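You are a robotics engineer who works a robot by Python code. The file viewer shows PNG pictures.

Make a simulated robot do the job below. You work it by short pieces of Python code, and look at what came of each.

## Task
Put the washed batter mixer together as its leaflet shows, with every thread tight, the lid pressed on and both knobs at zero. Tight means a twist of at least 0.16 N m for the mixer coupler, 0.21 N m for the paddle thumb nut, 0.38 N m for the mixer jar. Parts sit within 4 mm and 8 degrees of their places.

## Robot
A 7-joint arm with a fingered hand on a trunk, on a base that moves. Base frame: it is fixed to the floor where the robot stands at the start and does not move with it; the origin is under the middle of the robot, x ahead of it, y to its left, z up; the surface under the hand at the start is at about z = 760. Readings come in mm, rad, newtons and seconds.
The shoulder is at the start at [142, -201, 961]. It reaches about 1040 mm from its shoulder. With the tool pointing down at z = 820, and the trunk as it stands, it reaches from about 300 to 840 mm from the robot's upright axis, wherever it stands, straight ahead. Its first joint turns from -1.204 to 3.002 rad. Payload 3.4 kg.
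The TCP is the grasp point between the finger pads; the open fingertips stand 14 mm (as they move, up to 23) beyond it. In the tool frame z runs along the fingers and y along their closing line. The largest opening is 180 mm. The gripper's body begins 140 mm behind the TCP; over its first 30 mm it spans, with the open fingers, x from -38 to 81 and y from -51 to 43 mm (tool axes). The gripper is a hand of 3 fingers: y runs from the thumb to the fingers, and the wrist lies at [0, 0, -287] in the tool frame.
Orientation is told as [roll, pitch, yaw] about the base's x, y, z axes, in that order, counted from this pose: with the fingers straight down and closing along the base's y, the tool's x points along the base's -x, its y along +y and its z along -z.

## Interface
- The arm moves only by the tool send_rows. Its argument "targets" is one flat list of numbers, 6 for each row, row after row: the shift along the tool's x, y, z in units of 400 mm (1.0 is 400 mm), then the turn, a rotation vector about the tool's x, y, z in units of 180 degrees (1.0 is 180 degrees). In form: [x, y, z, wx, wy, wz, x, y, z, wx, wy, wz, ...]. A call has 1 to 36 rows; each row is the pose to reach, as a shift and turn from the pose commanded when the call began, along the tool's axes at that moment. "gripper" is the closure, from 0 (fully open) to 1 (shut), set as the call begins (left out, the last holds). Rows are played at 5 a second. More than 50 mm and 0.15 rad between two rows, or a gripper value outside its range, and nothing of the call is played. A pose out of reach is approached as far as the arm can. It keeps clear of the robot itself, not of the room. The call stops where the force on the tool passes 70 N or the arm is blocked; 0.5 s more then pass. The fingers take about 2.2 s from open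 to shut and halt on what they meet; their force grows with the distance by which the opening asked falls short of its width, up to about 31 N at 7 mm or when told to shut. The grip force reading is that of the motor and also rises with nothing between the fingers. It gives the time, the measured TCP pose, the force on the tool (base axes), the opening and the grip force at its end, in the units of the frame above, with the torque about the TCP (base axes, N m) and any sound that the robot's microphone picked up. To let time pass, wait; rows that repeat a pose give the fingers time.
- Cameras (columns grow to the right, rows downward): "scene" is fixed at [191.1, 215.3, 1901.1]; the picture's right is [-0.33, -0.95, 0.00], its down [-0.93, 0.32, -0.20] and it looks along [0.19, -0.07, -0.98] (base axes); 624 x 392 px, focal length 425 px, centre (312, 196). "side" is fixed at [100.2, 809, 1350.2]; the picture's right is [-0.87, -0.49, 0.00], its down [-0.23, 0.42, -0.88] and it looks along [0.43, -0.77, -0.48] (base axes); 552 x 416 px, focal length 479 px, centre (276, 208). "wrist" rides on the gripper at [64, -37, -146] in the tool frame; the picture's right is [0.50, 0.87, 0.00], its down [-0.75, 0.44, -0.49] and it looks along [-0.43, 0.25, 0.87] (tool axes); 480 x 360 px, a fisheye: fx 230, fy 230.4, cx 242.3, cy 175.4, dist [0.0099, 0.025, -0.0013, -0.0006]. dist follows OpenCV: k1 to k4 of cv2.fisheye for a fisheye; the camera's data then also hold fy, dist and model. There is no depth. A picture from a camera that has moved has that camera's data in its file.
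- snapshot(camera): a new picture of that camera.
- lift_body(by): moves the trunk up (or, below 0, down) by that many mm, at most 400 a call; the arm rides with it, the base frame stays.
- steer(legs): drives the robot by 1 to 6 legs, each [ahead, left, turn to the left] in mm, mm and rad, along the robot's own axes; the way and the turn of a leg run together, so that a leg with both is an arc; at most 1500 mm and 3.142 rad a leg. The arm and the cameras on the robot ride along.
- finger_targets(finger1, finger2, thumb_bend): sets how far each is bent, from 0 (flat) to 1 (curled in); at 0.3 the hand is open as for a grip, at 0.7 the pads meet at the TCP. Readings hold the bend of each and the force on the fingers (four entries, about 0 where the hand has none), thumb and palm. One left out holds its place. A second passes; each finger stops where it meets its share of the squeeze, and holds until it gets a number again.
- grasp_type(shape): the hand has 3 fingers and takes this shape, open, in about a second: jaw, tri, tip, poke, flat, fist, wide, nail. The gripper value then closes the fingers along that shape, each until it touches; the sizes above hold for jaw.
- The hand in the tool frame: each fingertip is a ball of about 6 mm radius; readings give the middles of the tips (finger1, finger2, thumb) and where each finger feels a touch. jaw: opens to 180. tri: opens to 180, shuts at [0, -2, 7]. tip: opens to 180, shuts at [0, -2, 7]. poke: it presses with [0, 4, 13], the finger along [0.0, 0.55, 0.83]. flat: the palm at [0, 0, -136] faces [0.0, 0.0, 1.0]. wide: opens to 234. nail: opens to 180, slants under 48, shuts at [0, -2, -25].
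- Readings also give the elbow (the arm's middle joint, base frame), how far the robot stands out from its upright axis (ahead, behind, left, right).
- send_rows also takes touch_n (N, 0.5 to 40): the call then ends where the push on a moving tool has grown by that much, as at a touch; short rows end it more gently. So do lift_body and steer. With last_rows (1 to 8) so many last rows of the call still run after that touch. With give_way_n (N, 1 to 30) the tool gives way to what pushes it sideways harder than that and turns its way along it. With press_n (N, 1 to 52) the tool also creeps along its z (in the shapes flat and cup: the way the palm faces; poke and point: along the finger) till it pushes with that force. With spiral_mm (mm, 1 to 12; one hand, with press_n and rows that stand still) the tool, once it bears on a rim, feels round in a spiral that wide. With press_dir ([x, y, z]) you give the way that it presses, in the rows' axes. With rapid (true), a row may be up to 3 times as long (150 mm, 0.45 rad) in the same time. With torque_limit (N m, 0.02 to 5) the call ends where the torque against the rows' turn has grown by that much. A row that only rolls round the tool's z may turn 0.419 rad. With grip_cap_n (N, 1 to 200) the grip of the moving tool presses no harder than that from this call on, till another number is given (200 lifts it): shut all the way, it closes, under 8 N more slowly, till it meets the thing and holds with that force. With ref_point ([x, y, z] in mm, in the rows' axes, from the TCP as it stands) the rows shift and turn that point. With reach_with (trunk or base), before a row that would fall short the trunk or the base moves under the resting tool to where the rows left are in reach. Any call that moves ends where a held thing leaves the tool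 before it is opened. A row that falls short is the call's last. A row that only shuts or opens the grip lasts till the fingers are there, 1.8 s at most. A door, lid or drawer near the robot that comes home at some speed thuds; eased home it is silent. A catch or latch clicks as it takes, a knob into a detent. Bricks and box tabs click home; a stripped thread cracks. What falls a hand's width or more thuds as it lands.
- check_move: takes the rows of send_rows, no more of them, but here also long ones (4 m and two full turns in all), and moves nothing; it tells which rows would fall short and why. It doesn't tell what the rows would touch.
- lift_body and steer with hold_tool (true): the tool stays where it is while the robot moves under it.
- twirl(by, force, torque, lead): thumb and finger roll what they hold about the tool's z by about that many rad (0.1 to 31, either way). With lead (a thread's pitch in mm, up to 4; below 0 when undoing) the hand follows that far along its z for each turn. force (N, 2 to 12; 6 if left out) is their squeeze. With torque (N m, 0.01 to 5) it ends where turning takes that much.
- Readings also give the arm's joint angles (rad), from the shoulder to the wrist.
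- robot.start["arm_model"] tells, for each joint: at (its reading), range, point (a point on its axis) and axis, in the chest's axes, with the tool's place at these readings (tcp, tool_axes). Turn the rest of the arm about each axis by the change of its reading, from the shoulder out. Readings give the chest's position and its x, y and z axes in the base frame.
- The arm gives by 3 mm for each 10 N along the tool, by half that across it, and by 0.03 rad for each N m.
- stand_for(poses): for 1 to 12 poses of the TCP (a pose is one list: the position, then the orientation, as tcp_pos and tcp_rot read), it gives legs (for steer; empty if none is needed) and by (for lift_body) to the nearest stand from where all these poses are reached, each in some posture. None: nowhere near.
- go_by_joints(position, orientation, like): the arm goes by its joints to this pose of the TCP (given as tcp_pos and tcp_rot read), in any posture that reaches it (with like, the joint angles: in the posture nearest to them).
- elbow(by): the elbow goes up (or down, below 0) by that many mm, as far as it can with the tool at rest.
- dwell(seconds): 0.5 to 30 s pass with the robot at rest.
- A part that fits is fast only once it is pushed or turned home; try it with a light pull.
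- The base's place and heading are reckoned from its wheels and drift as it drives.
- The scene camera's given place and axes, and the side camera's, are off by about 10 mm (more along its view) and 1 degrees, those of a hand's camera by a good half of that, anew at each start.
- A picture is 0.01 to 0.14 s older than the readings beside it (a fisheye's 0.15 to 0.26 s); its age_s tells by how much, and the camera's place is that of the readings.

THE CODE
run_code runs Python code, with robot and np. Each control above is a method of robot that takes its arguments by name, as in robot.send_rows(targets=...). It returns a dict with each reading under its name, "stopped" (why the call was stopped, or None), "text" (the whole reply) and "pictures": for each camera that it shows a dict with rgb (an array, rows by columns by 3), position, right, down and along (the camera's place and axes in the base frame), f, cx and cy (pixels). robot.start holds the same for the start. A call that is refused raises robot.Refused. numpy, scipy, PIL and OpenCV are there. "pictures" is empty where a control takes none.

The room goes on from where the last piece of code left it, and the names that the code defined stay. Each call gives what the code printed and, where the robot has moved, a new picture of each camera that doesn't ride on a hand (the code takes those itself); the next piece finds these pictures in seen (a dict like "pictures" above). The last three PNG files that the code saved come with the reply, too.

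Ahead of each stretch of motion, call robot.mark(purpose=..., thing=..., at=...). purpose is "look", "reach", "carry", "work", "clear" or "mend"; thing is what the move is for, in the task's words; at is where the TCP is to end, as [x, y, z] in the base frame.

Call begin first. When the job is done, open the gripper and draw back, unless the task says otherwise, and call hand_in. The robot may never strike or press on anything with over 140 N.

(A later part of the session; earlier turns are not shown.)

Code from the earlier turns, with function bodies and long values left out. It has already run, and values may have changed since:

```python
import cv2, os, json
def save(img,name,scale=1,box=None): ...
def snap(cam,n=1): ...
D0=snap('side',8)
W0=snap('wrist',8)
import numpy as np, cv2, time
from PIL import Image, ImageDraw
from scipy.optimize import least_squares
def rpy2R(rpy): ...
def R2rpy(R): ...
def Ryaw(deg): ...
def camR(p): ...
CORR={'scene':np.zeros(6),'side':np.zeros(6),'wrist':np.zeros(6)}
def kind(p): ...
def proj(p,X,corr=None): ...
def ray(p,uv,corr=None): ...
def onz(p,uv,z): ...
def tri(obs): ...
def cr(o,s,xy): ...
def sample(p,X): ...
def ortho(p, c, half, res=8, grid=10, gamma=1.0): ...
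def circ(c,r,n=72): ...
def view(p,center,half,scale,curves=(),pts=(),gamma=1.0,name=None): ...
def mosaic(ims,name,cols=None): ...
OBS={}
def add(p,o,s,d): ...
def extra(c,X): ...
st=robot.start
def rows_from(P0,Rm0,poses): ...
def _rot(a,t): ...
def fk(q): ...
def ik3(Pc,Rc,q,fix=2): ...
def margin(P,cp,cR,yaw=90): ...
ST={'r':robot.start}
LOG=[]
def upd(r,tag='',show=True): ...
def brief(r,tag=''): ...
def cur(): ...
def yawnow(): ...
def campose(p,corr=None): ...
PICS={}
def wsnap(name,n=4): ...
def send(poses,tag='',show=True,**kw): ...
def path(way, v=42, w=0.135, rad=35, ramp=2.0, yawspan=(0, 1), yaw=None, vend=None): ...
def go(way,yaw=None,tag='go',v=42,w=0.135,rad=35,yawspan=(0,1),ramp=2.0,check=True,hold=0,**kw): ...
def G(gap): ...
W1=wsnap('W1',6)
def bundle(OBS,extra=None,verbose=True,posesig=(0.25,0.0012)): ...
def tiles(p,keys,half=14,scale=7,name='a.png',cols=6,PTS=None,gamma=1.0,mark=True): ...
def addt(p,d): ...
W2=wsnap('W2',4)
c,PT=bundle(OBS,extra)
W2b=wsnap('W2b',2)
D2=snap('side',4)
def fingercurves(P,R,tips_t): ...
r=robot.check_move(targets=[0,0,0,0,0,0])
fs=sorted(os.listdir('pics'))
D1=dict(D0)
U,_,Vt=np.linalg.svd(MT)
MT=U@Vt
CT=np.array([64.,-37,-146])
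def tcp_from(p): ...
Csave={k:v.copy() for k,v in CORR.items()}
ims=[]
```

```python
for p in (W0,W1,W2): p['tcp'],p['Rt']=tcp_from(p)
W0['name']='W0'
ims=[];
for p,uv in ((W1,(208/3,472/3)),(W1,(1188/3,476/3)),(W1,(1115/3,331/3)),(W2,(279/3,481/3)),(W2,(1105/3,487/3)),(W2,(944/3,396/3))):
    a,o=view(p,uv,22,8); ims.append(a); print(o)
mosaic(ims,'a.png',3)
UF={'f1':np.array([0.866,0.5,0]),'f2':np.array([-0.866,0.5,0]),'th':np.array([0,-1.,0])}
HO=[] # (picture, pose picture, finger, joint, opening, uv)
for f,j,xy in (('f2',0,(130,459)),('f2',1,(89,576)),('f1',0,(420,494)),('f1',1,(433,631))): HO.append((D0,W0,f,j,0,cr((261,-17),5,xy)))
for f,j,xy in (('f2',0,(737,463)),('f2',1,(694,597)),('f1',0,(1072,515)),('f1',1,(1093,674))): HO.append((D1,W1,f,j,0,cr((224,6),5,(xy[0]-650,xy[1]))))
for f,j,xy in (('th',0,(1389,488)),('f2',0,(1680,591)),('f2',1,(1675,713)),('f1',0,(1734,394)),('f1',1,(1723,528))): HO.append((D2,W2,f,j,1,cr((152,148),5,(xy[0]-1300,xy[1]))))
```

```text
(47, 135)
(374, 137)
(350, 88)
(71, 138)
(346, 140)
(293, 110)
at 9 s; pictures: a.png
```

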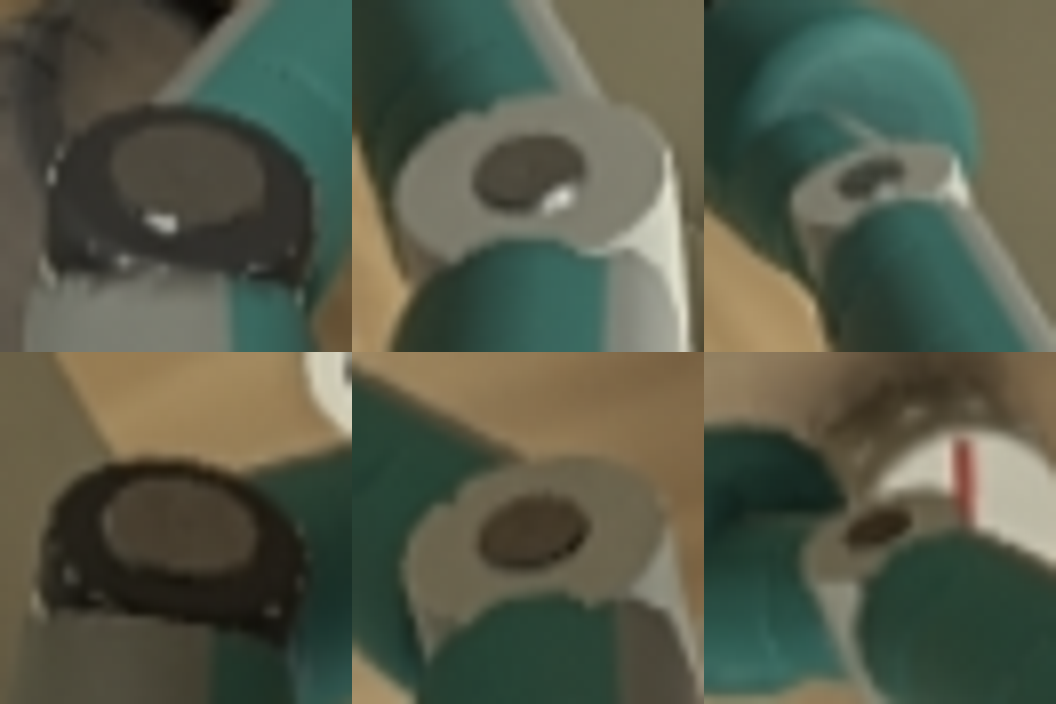

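```python
HO+= [(W1,W1,'th',0,0,cr((47,135),8,(187,174))),(W1,W1,'f1',0,0,cr((374,137),8,(529-352,173))),(W1,W1,'f1',1,0,cr((350,88),8,(871-704,177))),
      (W2,W2,'th',0,1,cr((71,138),8,(180,526-352))),(W2,W2,'f1',0,1,cr((346,140),8,(533-352,533-352))),(W2,W2,'f1',1,1,cr((293,110),8,(879-704,527-352)))]
CL=[(W1,(713/3,790/3),229),(W1,(709/3,825/3),205),(W1,(709/3,947/3),172),(W1,(703/3,1079/3),140),(W2,(711/3,640/3),180),(W2,(711/3,730/3),168),(W2,(707/3,905/3),155),(W2,(700/3,1079/3),130)]
lib7=r'''
HG=np.array([75,-70,90,-25,68,-66,45,-22,9,8,9.])
def eptf(X,c):
    e=c['ep']; o=np.array([500.,0,0]); return _rot(np.array([0,0,1.]),e[2])@(X-o)+o+[e[0],e[1],0]
def bundle(OBS,extra=None,verbose=True,posesig=(1.0,0.002)):
    global HG
    names=[k for k in OBS if len(OBS[k])>=2]
    X0=np.array([PT[k] if k in PT else tri(OBS[k]) for k in names])
    pics=[]; idx={}
    for i,k in enumerate(names):
        for p,uv in OBS[k]:
            if id(p) not in idx: idx[id(p)]=len(pics); pics.append([p,[],[]])
            pics[idx[id(p)]][1].append(i); pics[idx[id(p)]][2].append(uv)
    wp=[j for j,(p,_,_) in enumerate(pics) if 'dist' in p]
    nX=len(names)*3; nH=len(HG)
    def unpack(x): return {'scene':x[0:6],'side':x[6:12],'wrist':x[12:18],'ep':x[18:21]}, x[21:21+nH], x[21+nH:21+nH+nX].reshape(-1,3), x[21+nH+nX:].reshape(-1,6)
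    def hand(c,H,D):
        r=[]
        for p,pp,f,j,op,uv in HO:
            u=UF[f]; t=np.cross([0,0,1.],u); h=H[10] if f=='th' else H[8+j]
            if (pp['Rt']@t)@(np.array(p['position'])-pp['tcp']-pp['Rt']@(u*H[4*op+2*j]+[0,0,H[4*op+2*j+1]]))<0: t=-t
            X=pp['Rt']@(u*H[4*op+2*j]+[0,0,H[4*op+2*j+1]]+h*t)+pp['tcp']
            if p is not pp:
                d=D[wp.index(idx[id(pp)])]; X=X-d[:3]-np.cross(d[3:],X-pp['tcp'])
            if pp.get('ep',0)==0: X=eptf(X,c)
            r+=list((proj(p,X,c)-uv)/(0.7 if p is pp else 0.5))
        for p,uv,dist in CL:
            t,d=ray(p,uv,c); X=(t+d*dist-p['tcp'])@p['Rt']; r.append(X@[0.5,0.866,0]/0.5)
        r.append((H[10]-H[8])/1.0)
        return np.array(r)
    def res(x,ret=False):
        c,H,X,D=unpack(x); r=[]; rr={}
        for j,(p,ii,uv) in enumerate(pics):
            Xi=X[ii]
            if j in wp:
                d=D[wp.index(j)]; o=p['tcp']; Xi=Xi+d[:3]+np.cross(d[3:],Xi-o)
            e=proj(p,Xi,c)-np.array(uv); r.append(e.ravel()/0.35); rr[j]=e
        if ret: return rr
        for cam,s in (('scene',1),('side',1),('wrist',0.6)):
            r.append(c[cam][:3]/(np.array([6,6,10])*s)); r.append(c[cam][3:]/(0.012*s))
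        r.append(c['ep']/[15,15,0.02]); r.append((D[:,:3]/posesig[0]).ravel()); r.append((D[:,3:]/posesig[1]).ravel())
        r.append(hand(c,H,D))
        if extra: r.append(extra(c,dict(zip(names,X))))
        return np.concatenate(r)
    x0=np.concatenate([CORR['scene'],CORR['side'],CORR['wrist'],CORR['ep'],HG,X0.ravel(),np.concatenate([pics[j][0].get('D',np.zeros(6)) for j in wp])])
    s=least_squares(res,x0,x_scale='jac',max_nfev=8); s=least_squares(res,s.x,loss='soft_l1',f_scale=2,x_scale='jac',max_nfev=10)
    c,H,X,D=unpack(s.x); sd=np.sqrt(np.diag(np.linalg.pinv(s.jac.T@s.jac))); HG=H.copy()
    for j in wp: pics[j][0]['D']=D[wp.index(j)].copy()
    if verbose:
        print('cost',s.cost)
        for k in ('scene','side','wrist'): print(k,c[k][:3],np.degrees(c[k][3:]))
        print('wrist sd',sd[12:15],np.degrees(sd[15:18]),'ep',c['ep'][:2],np.degrees(c['ep'][2]))
        if verbose>1: print('H',H,'\n',hand(c,H,D))
        rr=res(s.x,True)
        for j,(p,ii,uv) in enumerate(pics):
            e=np.linalg.norm(rr[j],axis=1); print(p.get('name',kind(p)),'n',len(ii),'rms %.2f'%np.sqrt((e**2).mean()),'worst',names[ii[int(e.argmax())]],'%.2f'%e.max(), (np.r_[D[wp.index(j)][:3],np.degrees(D[wp.index(j)][3:])] if j in wp else ''))
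        print('; '.join(f'{k} {Xk}' for k,Xk in zip(names,X)))
    return c,dict(zip(names,X))
'''
exec(lib7)
addt(W2,dict(blue=(153,157),knobA=(464,160),padS=(1081,159),padL=(157,463),brass=(459,466),washer=(773,465),p3=(1081,461),p4=(157,776)))
for sig in ((1.0,0.002),(4,0.006)):
    c,PT=bundle(OBS,extra,2,posesig=sig); CORR.update(c); print()
```

```text
cost 68.40838943748027
scene [-0.28 -1.09  2.41] [0.08 0.56 0.62]
side [-3.21 -1.4   0.88] [ 0.18  0.76 -0.49]
wrist [ 5.   -1.41 -1.25] [-0.05 -0.02  0.07]
wrist sd [0.38 1.99 3.38] [0.12 0.13 0.13] ep [-1.47 -6.78] -0.10924048816275005
H [ 76.99 -78.4   92.74 -29.57  68.22 -73.01  58.67 -20.65   6.93   6.04   8.32] 
 [ 0.35 -0.72  0.53 -0.59  0.42  1.15  1.97 -0.22 -1.26 -1.27 -0.91 -0.23 -1.01  0.57 -0.24  0.75  1.25  2.74 -0.29 -0.27 -0.07 -1.64  0.33 -0.79 -0.23  0.62
  0.18  0.22 -0.07 -0.04 -0.5   0.43  1.8   0.86  3.38 -0.57  0.12 -1.22  0.49 -0.78  1.19  0.98  1.4   2.    1.12  0.61  1.39]
scene n 21 rms 0.30 worst p4 0.80 
side n 28 rms 0.28 worst jshaft 0.73 
W1 n 17 rms 0.32 worst padL 0.65 [ 0.75 -1.98 -2.28  0.06  0.08  0.01]
W2 n 8 rms 0.21 worst blue 0.37 [-0.75  1.9   1.21 -0.04  0.07 -0.05]
W0 n 25 rms 0.32 worst jshaft 0.87 [ 0.13  0.04  0.5  -0.12 -0.12 -0.05]
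knobA [501.15 271.88 777.04]; knobB [461.81 185.94 777.18]; blue [359.52  40.86 765.31]; sFL [590.66 -21.9  907.81]; sFR [580.2  -86.85 907.55]; sNL [525.2  -11.38 907.86]; sNR [514.88 -76.34 907.89]; motor [552.44 -49.23 903.55]; kS [450.48   9.88 894.34]; kT [437.05 -72.98 894.71]; zS [477.45   5.56 883.17]; zT [463.89 -77.15 883.16]; cap [659.83 123.14 781.73]; brass [693.68 338.8  769.07]; washer [569.37 394.71 763.09]; padL [621.57 308.04 766.45]; padS [519.27 158.41 766.69]; p1 [743.77 250.91 782.38]; p2 [698.59 181.98 782.11]; p3 [581.68 193.55 782.55]; p4 [472.09 420.4  782.97]; hFR [ 428.57 -251.61  782.12]; hNR [ 362.73 -245.98  782.25]; hNL [ 368.93 -180.55  781.95]; hC [ 398.32 -216.11  782.39]; nut [ 748.14 -113.14  771.16]; jshaft [ 586.2  -262.7   852.34]; lid [ 583.53 -440.53  790.27]

cost 56.98651577809609
scene [-0.    0.17  3.26] [0.15 0.55 0.56]
side [-0.16 -1.54  2.42] [ 0.23  0.6  -0.4 ]
wrist [ 5.16 -1.05 -1.89] [-0.21 -0.1   0.07]
wrist sd [0.44 2.14 3.52] [0.18 0.17 0.14] ep [-0.93 -6.55] -0.25864944317488764
H [ 76.78 -79.43  92.38 -30.73  68.02 -74.08  58.41 -21.87   6.95   5.99   8.35] 
 [ 0.2  -0.49  0.64 -0.31  0.24  0.77  1.97 -0.67 -1.27 -1.17 -0.67 -0.06 -0.82  0.48  0.11  0.68  1.49  2.65 -0.07 -0.37  0.08 -1.86  0.46 -0.81 -0.28  0.58
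  0.23  0.22 -0.05 -0.07 -0.48  0.27  1.83  0.85  3.34 -0.6   0.07 -1.37  0.19 -1.    1.09  1.    1.2   1.85  1.04  0.66  1.39]
scene n 21 rms 0.30 worst p4 0.75 
side n 28 rms 0.25 worst jshaft 0.63 
W1 n 17 rms 0.28 worst padL 0.62 [ 1.52 -3.11 -2.36  0.2   0.16  0.02]
W2 n 8 rms 0.17 worst p3 0.32 [-1.45  2.34  1.09 -0.1   0.28 -0.06]
W0 n 25 rms 0.33 worst jshaft 1.04 [ 0.56 -0.26  1.04 -0.21 -0.22 -0.21]
knobA [501.89 271.86 778.83]; knobB [462.52 186.33 778.98]; blue [360.49  41.67 766.31]; sFL [590.82 -21.24 909.21]; sFR [580.2  -86.14 908.9 ]; sNL [525.41 -10.64 909.1 ]; sNR [515.06 -75.6  909.13]; motor [552.62 -48.52 904.86]; kS [450.81  10.71 895.44]; kT [437.34 -72.11 895.71]; zS [477.77   6.35 884.38]; zT [464.19 -76.31 884.29]; cap [660.01 123.48 783.99]; brass [693.88 338.47 771.51]; washer [570.   394.39 765.24]; padL [621.97 307.86 768.69]; padS [519.95 158.83 768.52]; p1 [743.77 250.8  784.75]; p2 [698.65 182.1  784.37]; p3 [582.08 193.75 784.65]; p4 [472.88 420.13 784.97]; hFR [ 429.02 -250.28  783.57]; hNR [ 363.4  -244.45  783.49]; hNL [ 369.62 -179.23  783.21]; hC [ 398.91 -214.71  783.68]; nut [ 747.73 -112.22  773.4 ]; jshaft [ 585.91 -261.19  854.71]; lid [ 583.13 -438.03  792.18]
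at 9 s; pictures: none, as the robot has not moved
```

```python
c,PT=bundle(OBS,extra,0,posesig=(2.0,0.003)); CORR.update(c); print(CORR['wrist'][:3],np.degrees(CORR['wrist'][3:]),W2['D'],PT['knobA'])
lib8=r'''
MT=np.array([[0.5,0.866,0],[-0.7541,0.4352,-0.4919],[-0.4261,0.2457,0.8707]]).T; _U,_,_V=np.linalg.svd(MT); MT=_U@_V
CT=np.array([64.,-37,-146])
def tcp_from(p):
    R=camR(p)@MT.T; return np.array(p['position'])-R@CT,R
def cur():
    if ST.get('curfor') is not ST['r']:
        ST['cur']=tcp_from(robot.snapshot(camera='wrist')['pictures']['wrist']); ST['curfor']=ST['r']
    return ST['cur'][0].copy(),ST['cur'][1].copy()
def wsnap(name,n=4):
    p=snap('wrist',n); p['ep']=1; p['tcp'],p['Rt']=tcp_from(p); ST['cur']=(p['tcp'],p['Rt']); ST['curfor']=ST['r']
    p['tips']=np.array(ST['r']['fingertips']); p['name']=name; PICS[name]=p
    print(name,'tcp',p['tcp'],'rpy',np.degrees(R2rpy(p['Rt']))); return p
def yawof(R,near=None):
    y=np.degrees(R2rpy(R)[2]); n=ST.get('yaw',0) if near is None else near; return y+360*np.round((n-y)/360)
def yawnow(): return yawof(cur()[1])
def fitcircle(p,c,r,search=2.5,sign=0,angles=None,chan=None,fixr=False,it=2):
    # edge fit of a level circle at height c[2]; sign=+1: brighter outside, -1: brighter inside
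    c=np.array(c,float); A=np.radians(np.arange(0,360,5) if angles is None else np.asarray(angles,float))
    img=p['rgb'].astype(np.float32); g=img.mean(2) if chan is None else (img*np.array(chan,np.float32)).sum(2)
    for k in range(it):
        rr=r+np.arange(-search,search+.01,0.1)
        X=np.stack([c[0]+np.outer(np.cos(A),rr),c[1]+np.outer(np.sin(A),rr),np.full((len(A),len(rr)),c[2])],-1)
        uv=(proj(p,X)-0.5).astype(np.float32); v=cv2.remap(g,uv[...,0],uv[...,1],cv2.INTER_CUBIC)
        from scipy.ndimage import gaussian_filter1d
        d=gaussian_filter1d(v,4,axis=1,order=1,mode='nearest'); d=np.abs(d) if sign==0 else d*sign
        j=d.argmax(1); w=d.max(1); ok=(j>1)&(j<len(rr)-2)&(w>0.25*np.median(w))
        E=X[np.arange(len(A)),j][ok][:,:2]
        f=(lambda x:np.r_[np.linalg.norm(E-x[:2],axis=1)-x[2],100*(x[2]-r) if fixr else 0])
        s=least_squares(f,[c[0],c[1],r],loss='cauchy',f_scale=0.25); c[:2]=s.x[:2]; r=s.x[2]
    e=np.abs(f(s.x))[:-1]
    return c,r,(int((e<0.4).sum()),len(A),float(np.median(e).round(2)))
def redline(p,c,rmax=15):
    im=ortho(p,c,rmax+1,res=8,grid=0).astype(float); w=im[...,0]-(im[...,1]+im[...,2])/2
    a=(np.arange(im.shape[0])+0.5)/8-rmax-1; dx=-a[:,None]+0*w; dy=-a[None,:]+0*w; rr=np.hypot(dx,dy)
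    m=(rr<rmax-2)&(rr>4); w=np.where(m,w-np.median(w[m]),0); w=np.where(w>0.45*w.max(),w,0)
    mx=(w*dx).sum()/w.sum(); my=(w*dy).sum()/w.sum()
    C=np.cov(np.stack([dx.ravel(),dy.ravel()]),aweights=w.ravel()); ev,V=np.linalg.eigh(C); v=V[:,1]*np.sign(V[:,1]@[mx,my])
    return np.degrees(np.arctan2(my,mx)),np.degrees(np.arctan2(v[1],v[0]))
'''
exec(lib8)
def local(p,k): X=PT[k]; d=p['D']; return X+d[:3]+np.cross(d[3:],X-p['tcp'])
kA,rA,q=fitcircle(W2,local(W2,'knobA'),15,sign=-1,chan=(0,0,1)); print(kA,rA,q,redline(W2,kA))
for k in ('blue','padS','padL','washer','brass','p3'): print(k,local(W2,k))
kB1,rB,q=fitcircle(W1,local(W1,'knobB'),15,sign=-1,chan=(0,0,1)); print(kB1,rB,q,redline(W1,kB1))
kA1,rB,q=fitcircle(W1,local(W1,'knobA'),15,sign=-1,chan=(0,0,1)); print(kA1,rB,q,redline(W1,kA1))
mosaic([ortho(W2,kA,30),ortho(W2,local(W2,'padS'),30),ortho(W2,local(W2,'padL'),45,res=5.3),ortho(W2,local(W2,'washer'),30),ortho(W2,local(W2,'brass'),30),ortho(W2,local(W2,'p3'),30,gamma=0.6)],'a.png',3)
print(np.degrees(np.arctan2(*(PT['zS']-PT['kS'])[1::-1])),np.degrees(np.arctan2(*(PT['sFL']+PT['sFR']-PT['sNL']-PT['sNR'])[1::-1])))
```

```text
[ 5.15 -1.14 -1.68] [-0.11 -0.1   0.04] [-1.17  2.38  1.37 -0.    0.   -0.  ] [501.59 271.67 777.86]
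[499.82 274.18 779.24] 14.738434139136983 (61, 72, 0.15) (np.float64(84.05256113603816), np.float64(83.02698714815473))
blue [358.5   43.5  767.67]
padS [518.24 160.72 769.01]
padL [620.52 309.94 768.55]
washer [568.5  396.61 765.15]
brass [692.57 340.57 771.06]
p3 [580.56 195.7  784.83]
[462.88 185.27 776.01] 14.984226990531702 (35, 72, 0.45) (np.float64(-17.100831060060386), np.float64(-18.138583788046382))
[503.02 270.86 775.94] 15.04451197384173 (41, 72, 0.35) (np.float64(79.08669470216279), np.float64(83.1822902795047))
-9.158323431608043 -9.171145391520666
at 9 s; pictures: a.png
```

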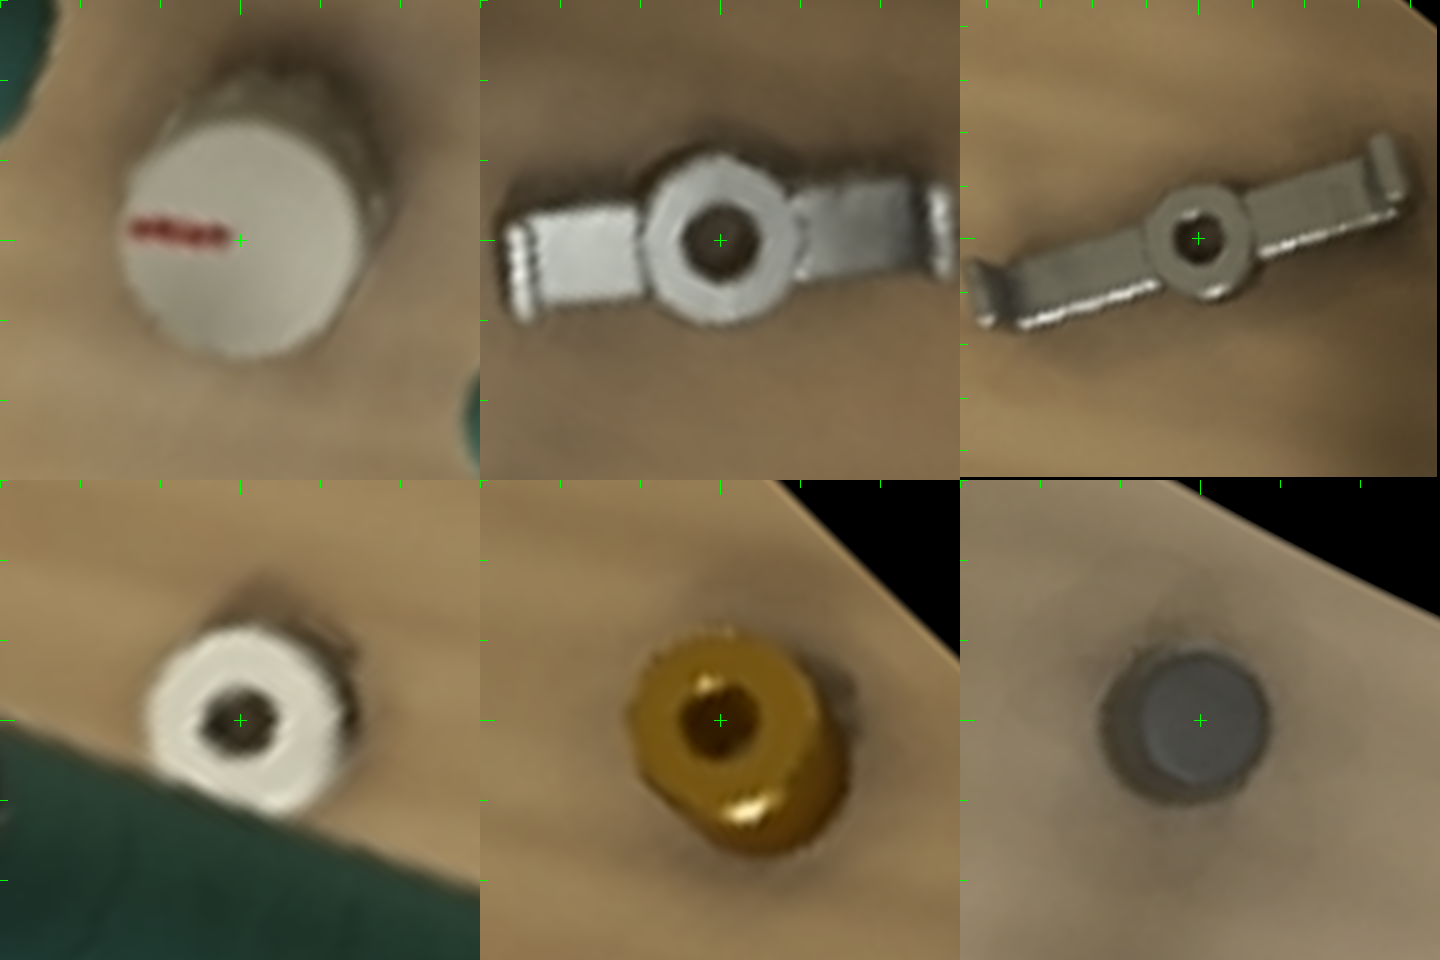

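```python
lib9=r'''
def down_touch(dist,touch=2.0,step=3.0,back=0,tag='touch',**kw):
    P,R=cur(); n=int(np.ceil(dist/step)); ps=[(P-[0,0,dist*(i+1)/n],R) for i in range(n)]
    if back: ps.append((P-[0,0,dist-back],R)); kw['last_rows']=1
    return send(ps,tag,touch_n=touch,**kw)
def grip(gap=0,cap=None,tag='grip',n=1,**kw):
    if cap is not None: kw['grip_cap_n']=cap
    return upd(robot.send_rows(targets=[0.]*6*n,gripper=G(gap),**kw),tag)
'''
exec(lib9)
r=go([(499.8,274.2,815),(499.8,274.2,792)],tag='down',v=30)
print(cur()[0])
r=down_touch(22,touch=2.0,step=2.5)
W3=wsnap('W3',3); D3=snap('side',3)
a,_=view(W3,(237,170),(80,80),5); b,_=view(D3,(499.8,274.2,775),(40,40),10); mosaic([a,b],'a.png')
```

```text
[down] t=9.9 P=[499.7 272.1 792.7] rpy=[ -0.4    0.06 119.98] F=[-1.2 -1.3  0. ] T=[0.01, 0.03, -0.01] gap=54.0 ff=0.0 stop=None
     tips [[29.4, 16.7, 7.7], [-30.1, 16.7, 8.0], [0.6, -33.6, 8.2]] ffs [0.0, 0.1, 0.0, 0.1, 0.0, 0.0] q [ 1.95  0.28 -1.69  1.65 -1.45  1.48  0.84]
     >> joints allow a turn about the tool's z of: [2.618, -3.84]
[498.08 274.36 793.23]
[touch] t=12.3 P=[500.1 272.7 775.2] rpy=[ -0.23   0.11 119.81] F=[-0.2 -0.3  1.3] T=[-0.01, 0.03, -0.02] gap=54.7 ff=0.1 stop=stopped in row 9: the force on the tool changed by as much as was asked; the commanded pose now lies on the row's line, as far along as the tool got
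     tips [[29.4, 16.7, 7.7], [-30.3, 17.3, 7.7], [0.6, -33.6, 8.2]] ffs [0.1, 0.4, 0.0, 0.0, 0.0, 0.0] q [ 1.93  0.28 -1.7   1.65 -1.48  1.46  0.84]
     >> touch: [-, [-28.2, 18.6, 14.3], -] | joints allow a turn about the tool's z of: [2.094, -3.84] | stopped in row 9: the force on the tool changed by as much as was asked; the commanded pose now lies on the row's line, as far along as the tool got
W3 tcp [498.72 272.64 774.38] rpy [ -0.3    0.03 119.91]
at 12 s; pictures: scene, side, a.png
```

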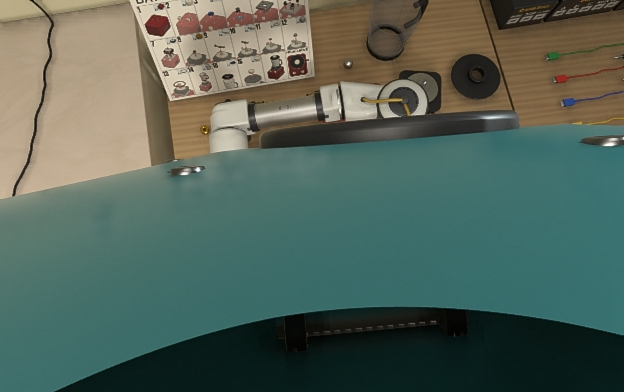

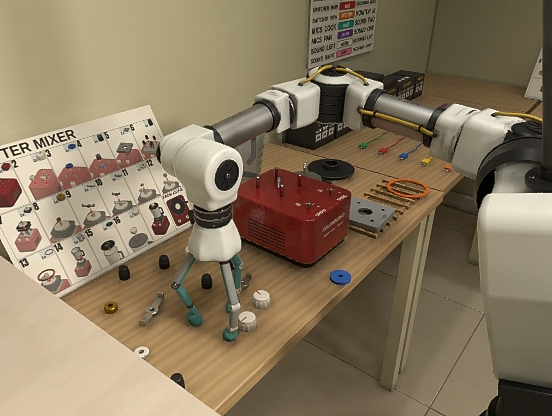

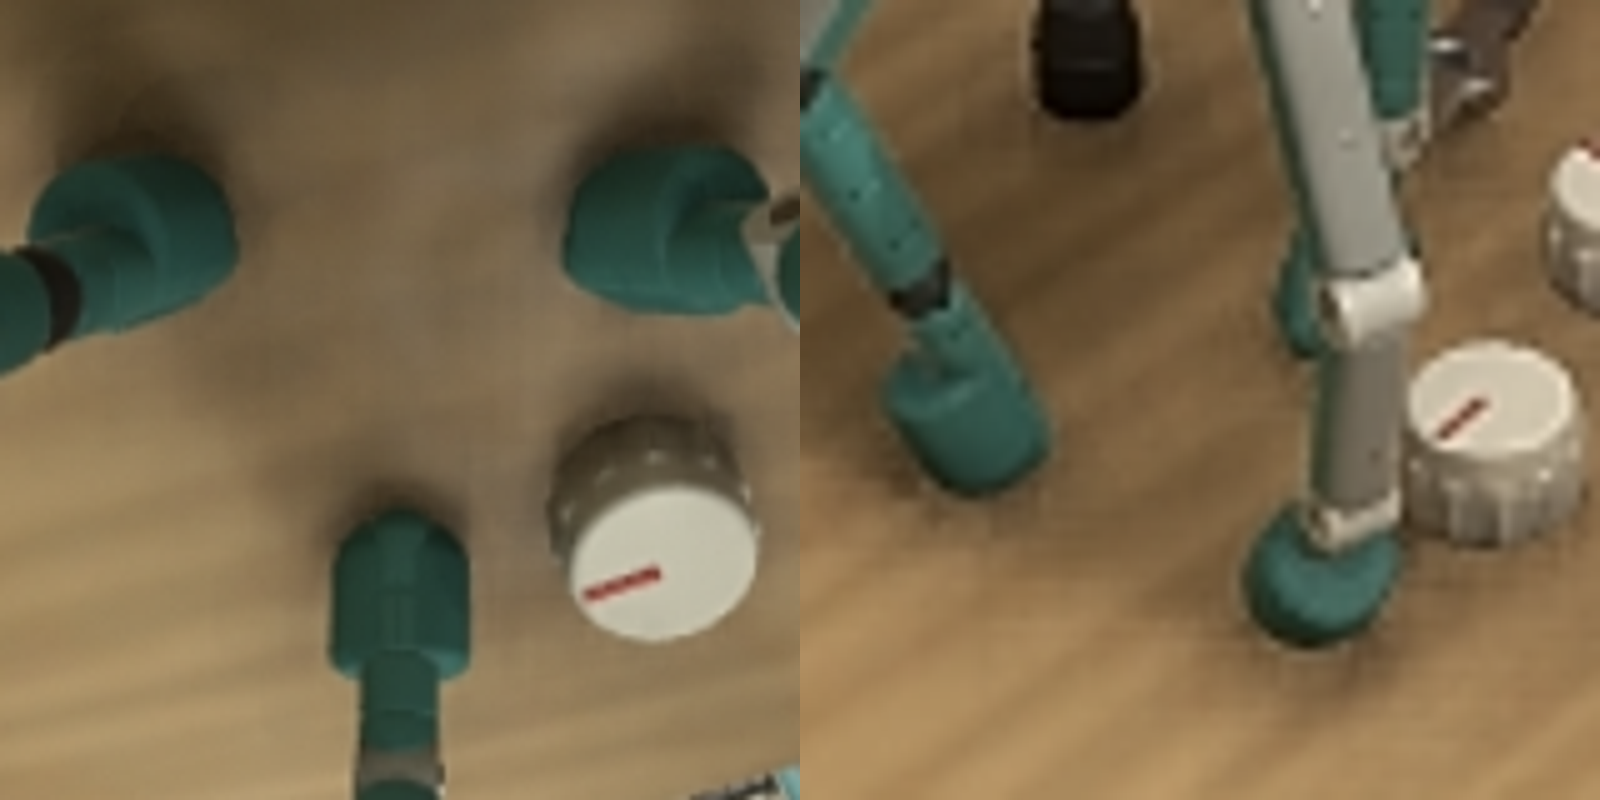

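```python
for tag,r in LOG[-4:]:
    print(tag,r['t'],r['tcp_pos'],r['tcp_rot'],'chest',r['chest position'],r['chest axes'][0],r['robot x, y, heading'],r['trunk travel left (down, up)'],r['joint angles'],r['elbow'])
print(LOG[-2][1]['text'])
kA3,rA,q=fitcircle(W3,onz(W3,cr((157,90),5,(664,562)),779),15,sign=-1,chan=(0,0,1)); print(kA3,rA,q,redline(W3,kA3))
view(W3,(240,180),(240,180),3,pts=[local(W2,k) for k in ('blue','padS','padL','washer','brass','p3','p4','knobB','knobA')],name='a.png');
fs=sorted(f for f in os.listdir('pics') if f.endswith('png')); print(fs[-16:])
```

```text
steer 3.9 [477.8, 74.7, 1046.9] [0.006, 0.002, -0.001] chest [60.3, 192.3, 1066.7] [0.9712, 0.0004, -0.2383] [-13.7, 192.2, 0.004] [-173.0, 370.0] [2.402, 0.721, -1.642, 1.717, -1.075, 1.817, 2.615] [331.6, -231.9, 1235.5]
over knobA 8.5 [506.1, 268.2, 849.3] [0.006, 0.002, 2.094] chest [59.6, 195.1, 1070.4] [0.9723, 0.0, -0.2337] [-13.6, 192.7, 0.004] [-173.0, 370.0] [1.995, 0.283, -1.623, 1.606, -1.388, 1.574, 0.794] [444.0, -79.0, 1134.9]
down 9.9 [499.7, 272.1, 792.7] [-0.007, 0.001, 2.094] chest [62.2, 193.9, 1063.7] [0.9706, 0.0, -0.2407] [-13.6, 192.7, 0.004] [-173.0, 370.0] [1.951, 0.276, -1.689, 1.649, -1.45, 1.48, 0.836] [453.3, -78.2, 1110.6]
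touch 12.3 [500.1, 272.7, 775.2] [-0.004, 0.002, 2.091] chest [62.3, 193.9, 1063.6] [0.9706, 0.0, -0.2409] [-13.7, 192.7, 0.004] [-171.0, 371.0] [1.927, 0.276, -1.703, 1.649, -1.477, 1.461, 0.84] [451.8, -79.5, 1099.9]
t: 9.9
tcp_pos: [499.7, 272.1, 792.7]
tcp_rot: [-0.007, 0.001, 2.094]
force: [-1.2, -1.3, 0.0]
wrist_torque: [0.01, 0.03, -0.01]
finger_gap: 54.0
finger_force: 0.0
shape: jaw
bend: [0.58, 0.58, 0.58]
finger forces: [0.0, 0.1, 0.0, 0.1, 0.0, 0.0]
fingertips: [[29.4, 16.7, 7.7], [-30.1, 16.7, 8.0], [0.6, -33.6, 8.2]]
joint angles: [1.951, 0.276, -1.689, 1.649, -1.45, 1.48, 0.836]
elbow: [453.3, -78.2, 1110.6]
joints allow a turn about the tool's z of: [2.618, -3.84]
trunk travel left (down, up): [-173.0, 370.0]
robot x, y, heading: [-13.6, 192.7, 0.004]
stands out: [621.0, 270.0, 266.0, 343.0]
chest position: [62.2, 193.9, 1063.7]
chest axes: [[0.9706, 0.0, -0.2407], [0.0006, 1.0, 0.0022], [0.2407, -0.0023, 0.9706]]
[451.69 251.43 779.  ] 14.734030632864064 (68, 72, 0.11) (np.float64(86.96113970160849), np.float64(81.26240867893887))
a.png origin (0, 0) scale 3
['077_side.png', '078_side.png', '079_side.png', '080_wrist.png', '082_scene.png', '082_side.png', '083_wrist.png', '086_wrist.png', '088_wrist.png', '089_wrist.png', '090_wrist.png', '091_side.png', '092_side.png', '093_side.png', '094_scene.png', '094_side.png']
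at 12 s; pictures: a.png
```

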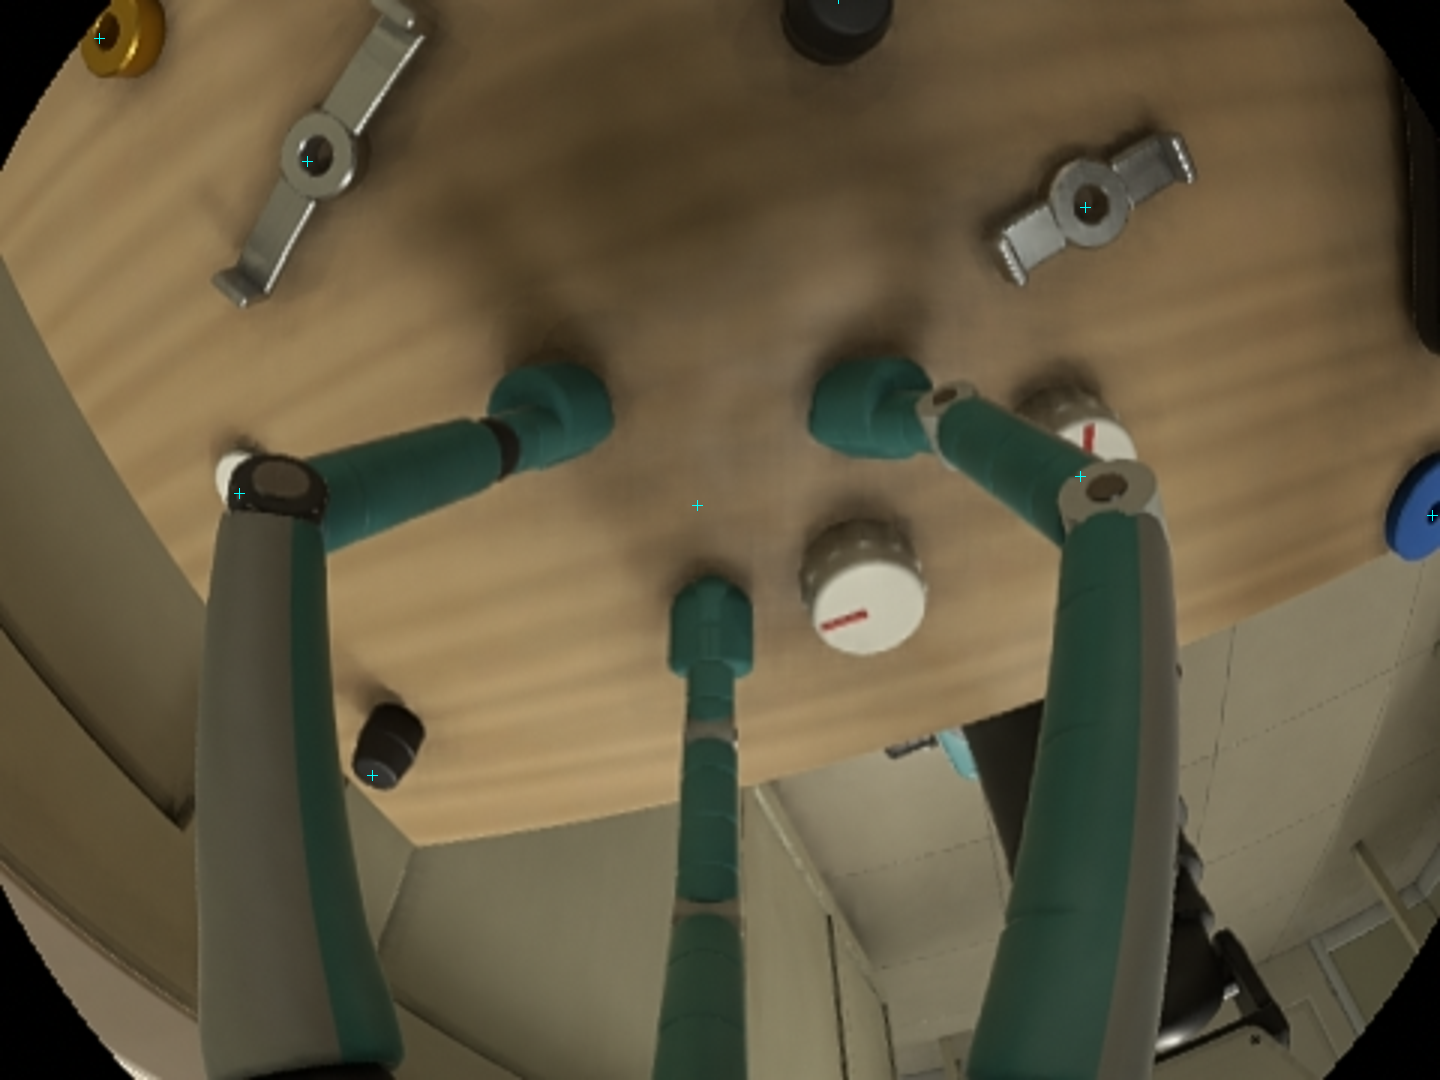

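```python
ims=[]
for n in ('083','086'):
    p=dict(W3); j=json.load(open(f'pics/{n}_wrist.json')); p['rgb']=np.array(Image.open(f'pics/{n}_wrist.png').convert('RGB')); print(j)
    a,_=view(p,(250,170),(90,90),4); ims.append(a)
mosaic(ims,'a.png')
```

```text
{'position': [569.3, 232.9, 997.0], 'right': [-0.5008, -0.8655, 0.0063], 'down': [-0.7514, 0.4383, 0.4933], 'along': [-0.4296, 0.2424, -0.8698], 'f': 230.0, 'cx': 242.3, 'cy': 175.4, 'fy': 230.4, 'dist': [0.0099, 0.025, -0.0013, -0.0006], 'model': 'fisheye', 'age_s': 0.241}
{'position': [561.2, 237.3, 939.6], 'right': [-0.5005, -0.8657, -0.0038], 'down': [-0.7568, 0.4355, 0.4875], 'along': [-0.4204, 0.2469, -0.8731], 'f': 230.0, 'cx': 242.3, 'cy': 175.4, 'fy': 230.4, 'dist': [0.0099, 0.025, -0.0013, -0.0006], 'model': 'fisheye', 'age_s': 0.219}
at 12 s; pictures: a.png
```

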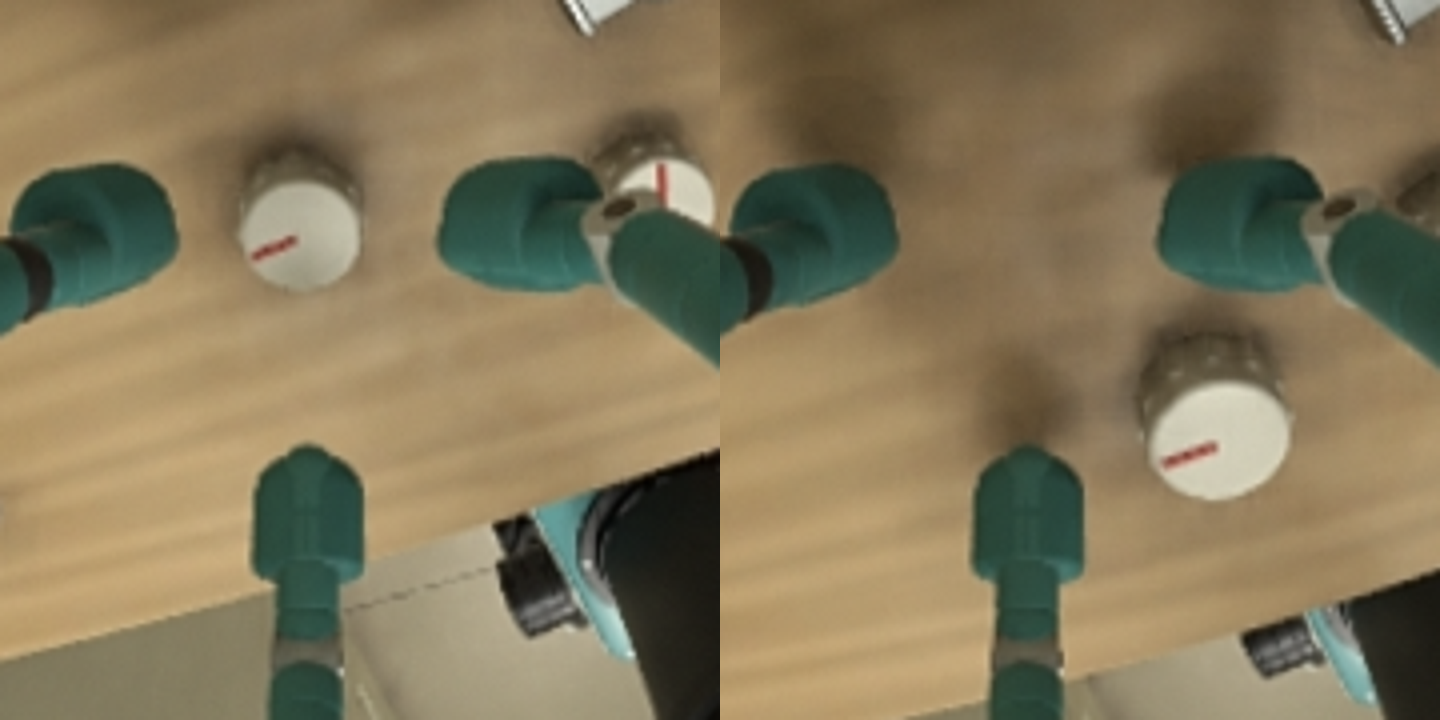

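```python
robot.mark(purpose='mend',thing='knob',at=[452,251,780])
P,R=cur()
r=go([(P[0],P[1],808),(451.7,251.4,808),(451.7,251.4,780)],yaw=95,v=16,w=0.1,rad=14,yawspan=(0.15,0.75),tag='regrasp')
W4=wsnap('W4',3)
kA4,rA,q=fitcircle(W4,(451.7,251.4,779),14.8,search=4,sign=-1,chan=(0,0,1)); print(kA4,rA,q,redline(W4,kA4))
view(W4,(237,170),(120,90),4,curves=[circ(kA4,rA)],pts=[W4['tcp']],name='a.png');
```

```text
[regrasp] t=14.6 P=[453.6 251.6 781.6] rpy=[ 0.06 -0.23 95.17] F=[-0.3 -0.2  0. ] T=[0.01, 0.0, 0.0] gap=54.7 ff=0.0 stop=None
     tips [[29.4, 16.7, 7.7], [-29.4, 16.8, 8.4], [0.6, -33.6, 8.2]] ffs [0.0, 0.1, 0.0, 0.1, 0.0, 0.0] q [ 1.95  0.34 -1.71  1.82 -1.46  1.45  1.38]
     >> joints allow a turn about the tool's z of: [1.571, -4.363]
W4 tcp [452.37 252.46 782.17] rpy [ 0.15 -0.07 95.28]
[452.46 252.99 779.  ] 14.791422035005734 (66, 72, 0.12) (np.float64(83.26044737624568), np.float64(82.42672795235788))
a.png origin (117, 80) scale 4
at 15 s; pictures: scene, side, a.png
```

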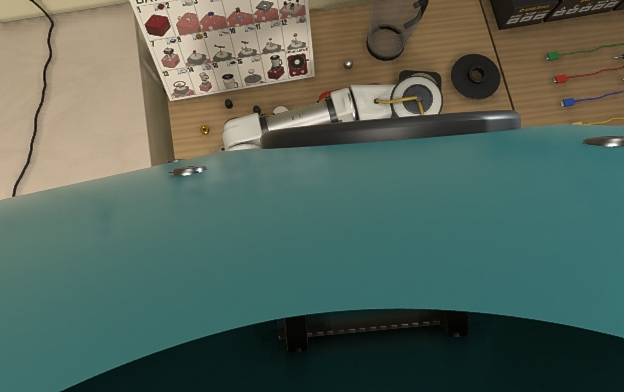

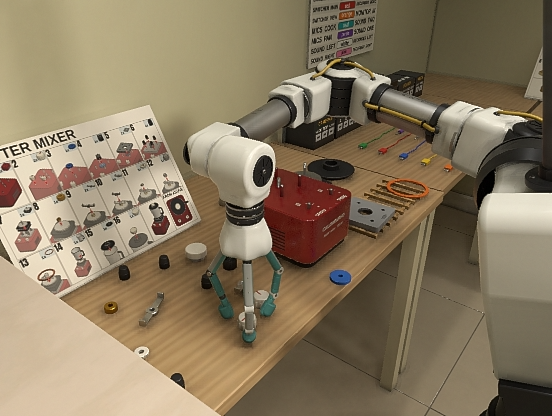

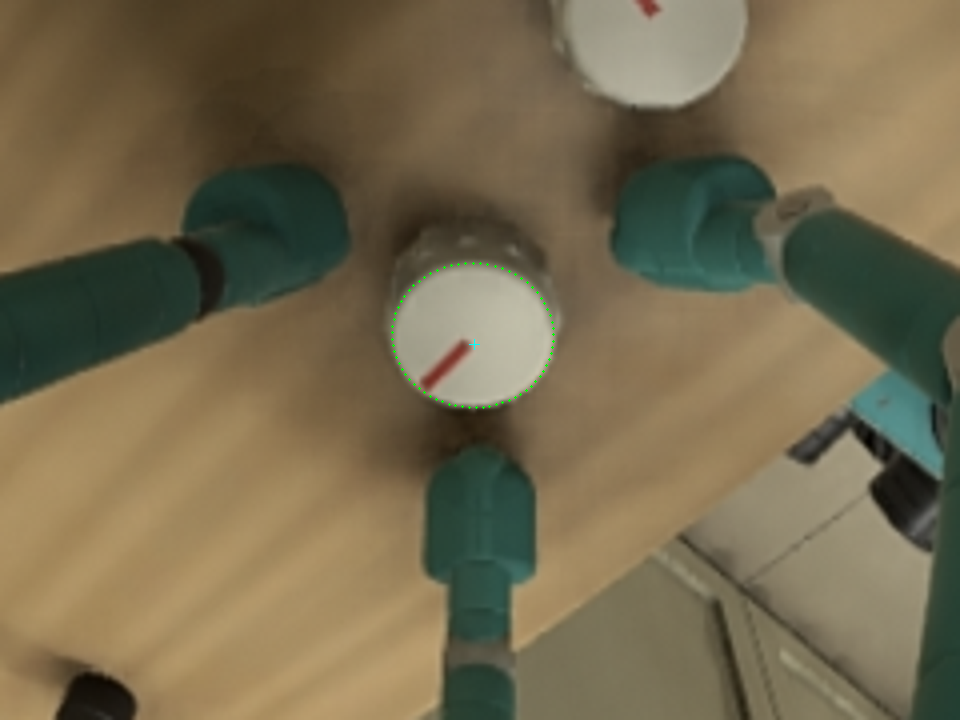

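```python
robot.mark(purpose='reach',thing='knob',at=[452,253,779])
P,R=cur()
r=send([(P+[0,0.3,-2.8],R)]*5,'grip',gripper=1.0)
W5=wsnap('W5',3)
kA5,rA,q=fitcircle(W5,(452.4,253,779),14.8,search=3,sign=-1,chan=(0,0,1)); print(kA5,rA,q,redline(W5,kA5),'in tool',(kA5-W5['tcp'])@W5['Rt'])
view(W5,(237,170),(120,90),4,curves=[circ(kA5,rA)],pts=[W5['tcp']],name='a.png');
```

```text
[grip] t=16.2 P=[451.7 251.1 777.8] rpy=[ 0.06 -0.23 95.17] F=[ 0.2 -0.1  1. ] T=[0.0, 0.0, 0.04] gap=28.5 ff=21.4 stop=None
     tips [[17.5, 11.6, 6.8], [-19.3, 11.1, 6.1], [0.0, -17.1, 5.9]] ffs [21.6, 21.3, 0.1, 0.0, 22.7, 0.0] q [ 1.95  0.34 -1.71  1.82 -1.47  1.45  1.38]
     >> mean force: [-0.03, 0.01, 0.14] | touch: [[13.5, 10.4, 7.1], [-15.7, 8.9, 7.5], [0.0, -13.6, 6.3]] | joints allow a turn about the tool's z of: [1.571, -4.363]
W5 tcp [451.75 250.84 777.52] rpy [ 0.11 -0.14 95.29]
[447.53 251.65 779.  ] 14.671570364398884 (58, 72, 0.17) (np.float64(84.54686804695118), np.float64(81.61630759709439)) in tool [-1.2   4.14 -1.47]
a.png origin (117, 80) scale 4
at 16 s; pictures: scene, side, a.png
```

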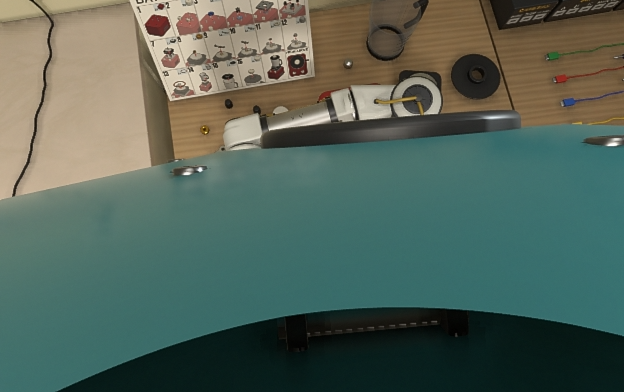

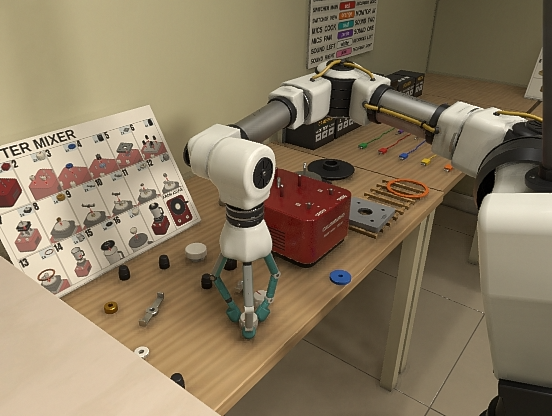

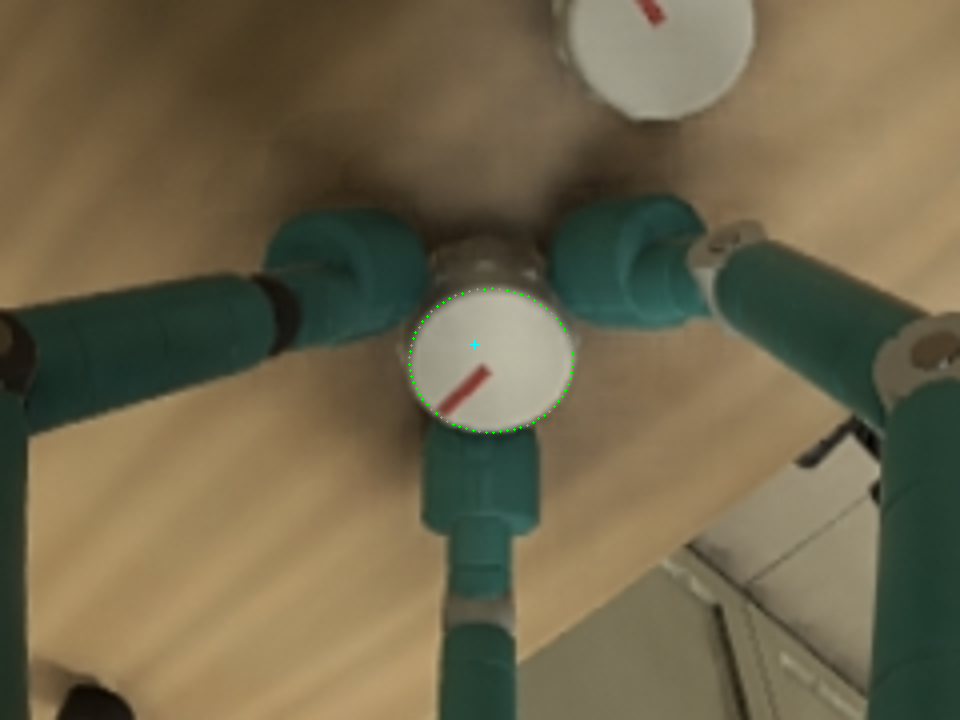

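```python
lib10=r'''
def tcp_for(X,off,yaw):
    # TCP place such that the tool point off lies at X
    return np.array(X,float)-Ryaw(yaw)@np.array(off,float)
'''
exec(lib10)
offA=np.array([-1.2,4.1,17.5]); yawA=3.2
tgt=tcp_for((PT['kT'][0],PT['kT'][1],928),offA,yawA); print(tgt)
robot.mark(purpose='carry',thing='knob',at=[float(tgt[0]),float(tgt[1]),902])
P,R=cur()
r=go([(P[0],P[1],870),(446,130,950),tgt],yaw=yawA,rad=60,yawspan=(0.08,0.95),tag='over kT')
W6=wsnap('W6',5)
view(W6,(240,180),(240,180),3,pts=[PT[k] for k in PT],name='a.png');
```

```text
[436.24 -76.83 945.5 ]
[over kT] t=21.0 P=[436.3 -75.1 947.2] rpy=[-0.46 -0.11  2.92] F=[-0.1  0.1 -0.6] T=[0.04, -0.02, 0.0] gap=28.4 ff=21.0 stop=None
     tips [[17.5, 11.6, 6.8], [-19.3, 11.1, 6.1], [-0.6, -17.8, 5.8]] ffs [21.8, 21.9, 0.1, 0.0, 19.4, 0.0] q [ 2.28  1.18 -1.67  2.   -1.27  1.81  2.37]
     >> touch: [[13.4, 9.5, 7.0], [-16.0, 8.8, 7.1], [-0.1, -15.0, 6.4]] | joints allow a turn about the tool's z of: [0.698, -5.411]
W6 tcp [436.53 -74.51 947.61] rpy [-0.52 -0.13  2.91]
a.png origin (0, 0) scale 3
at 21 s; pictures: scene, side, a.png
```

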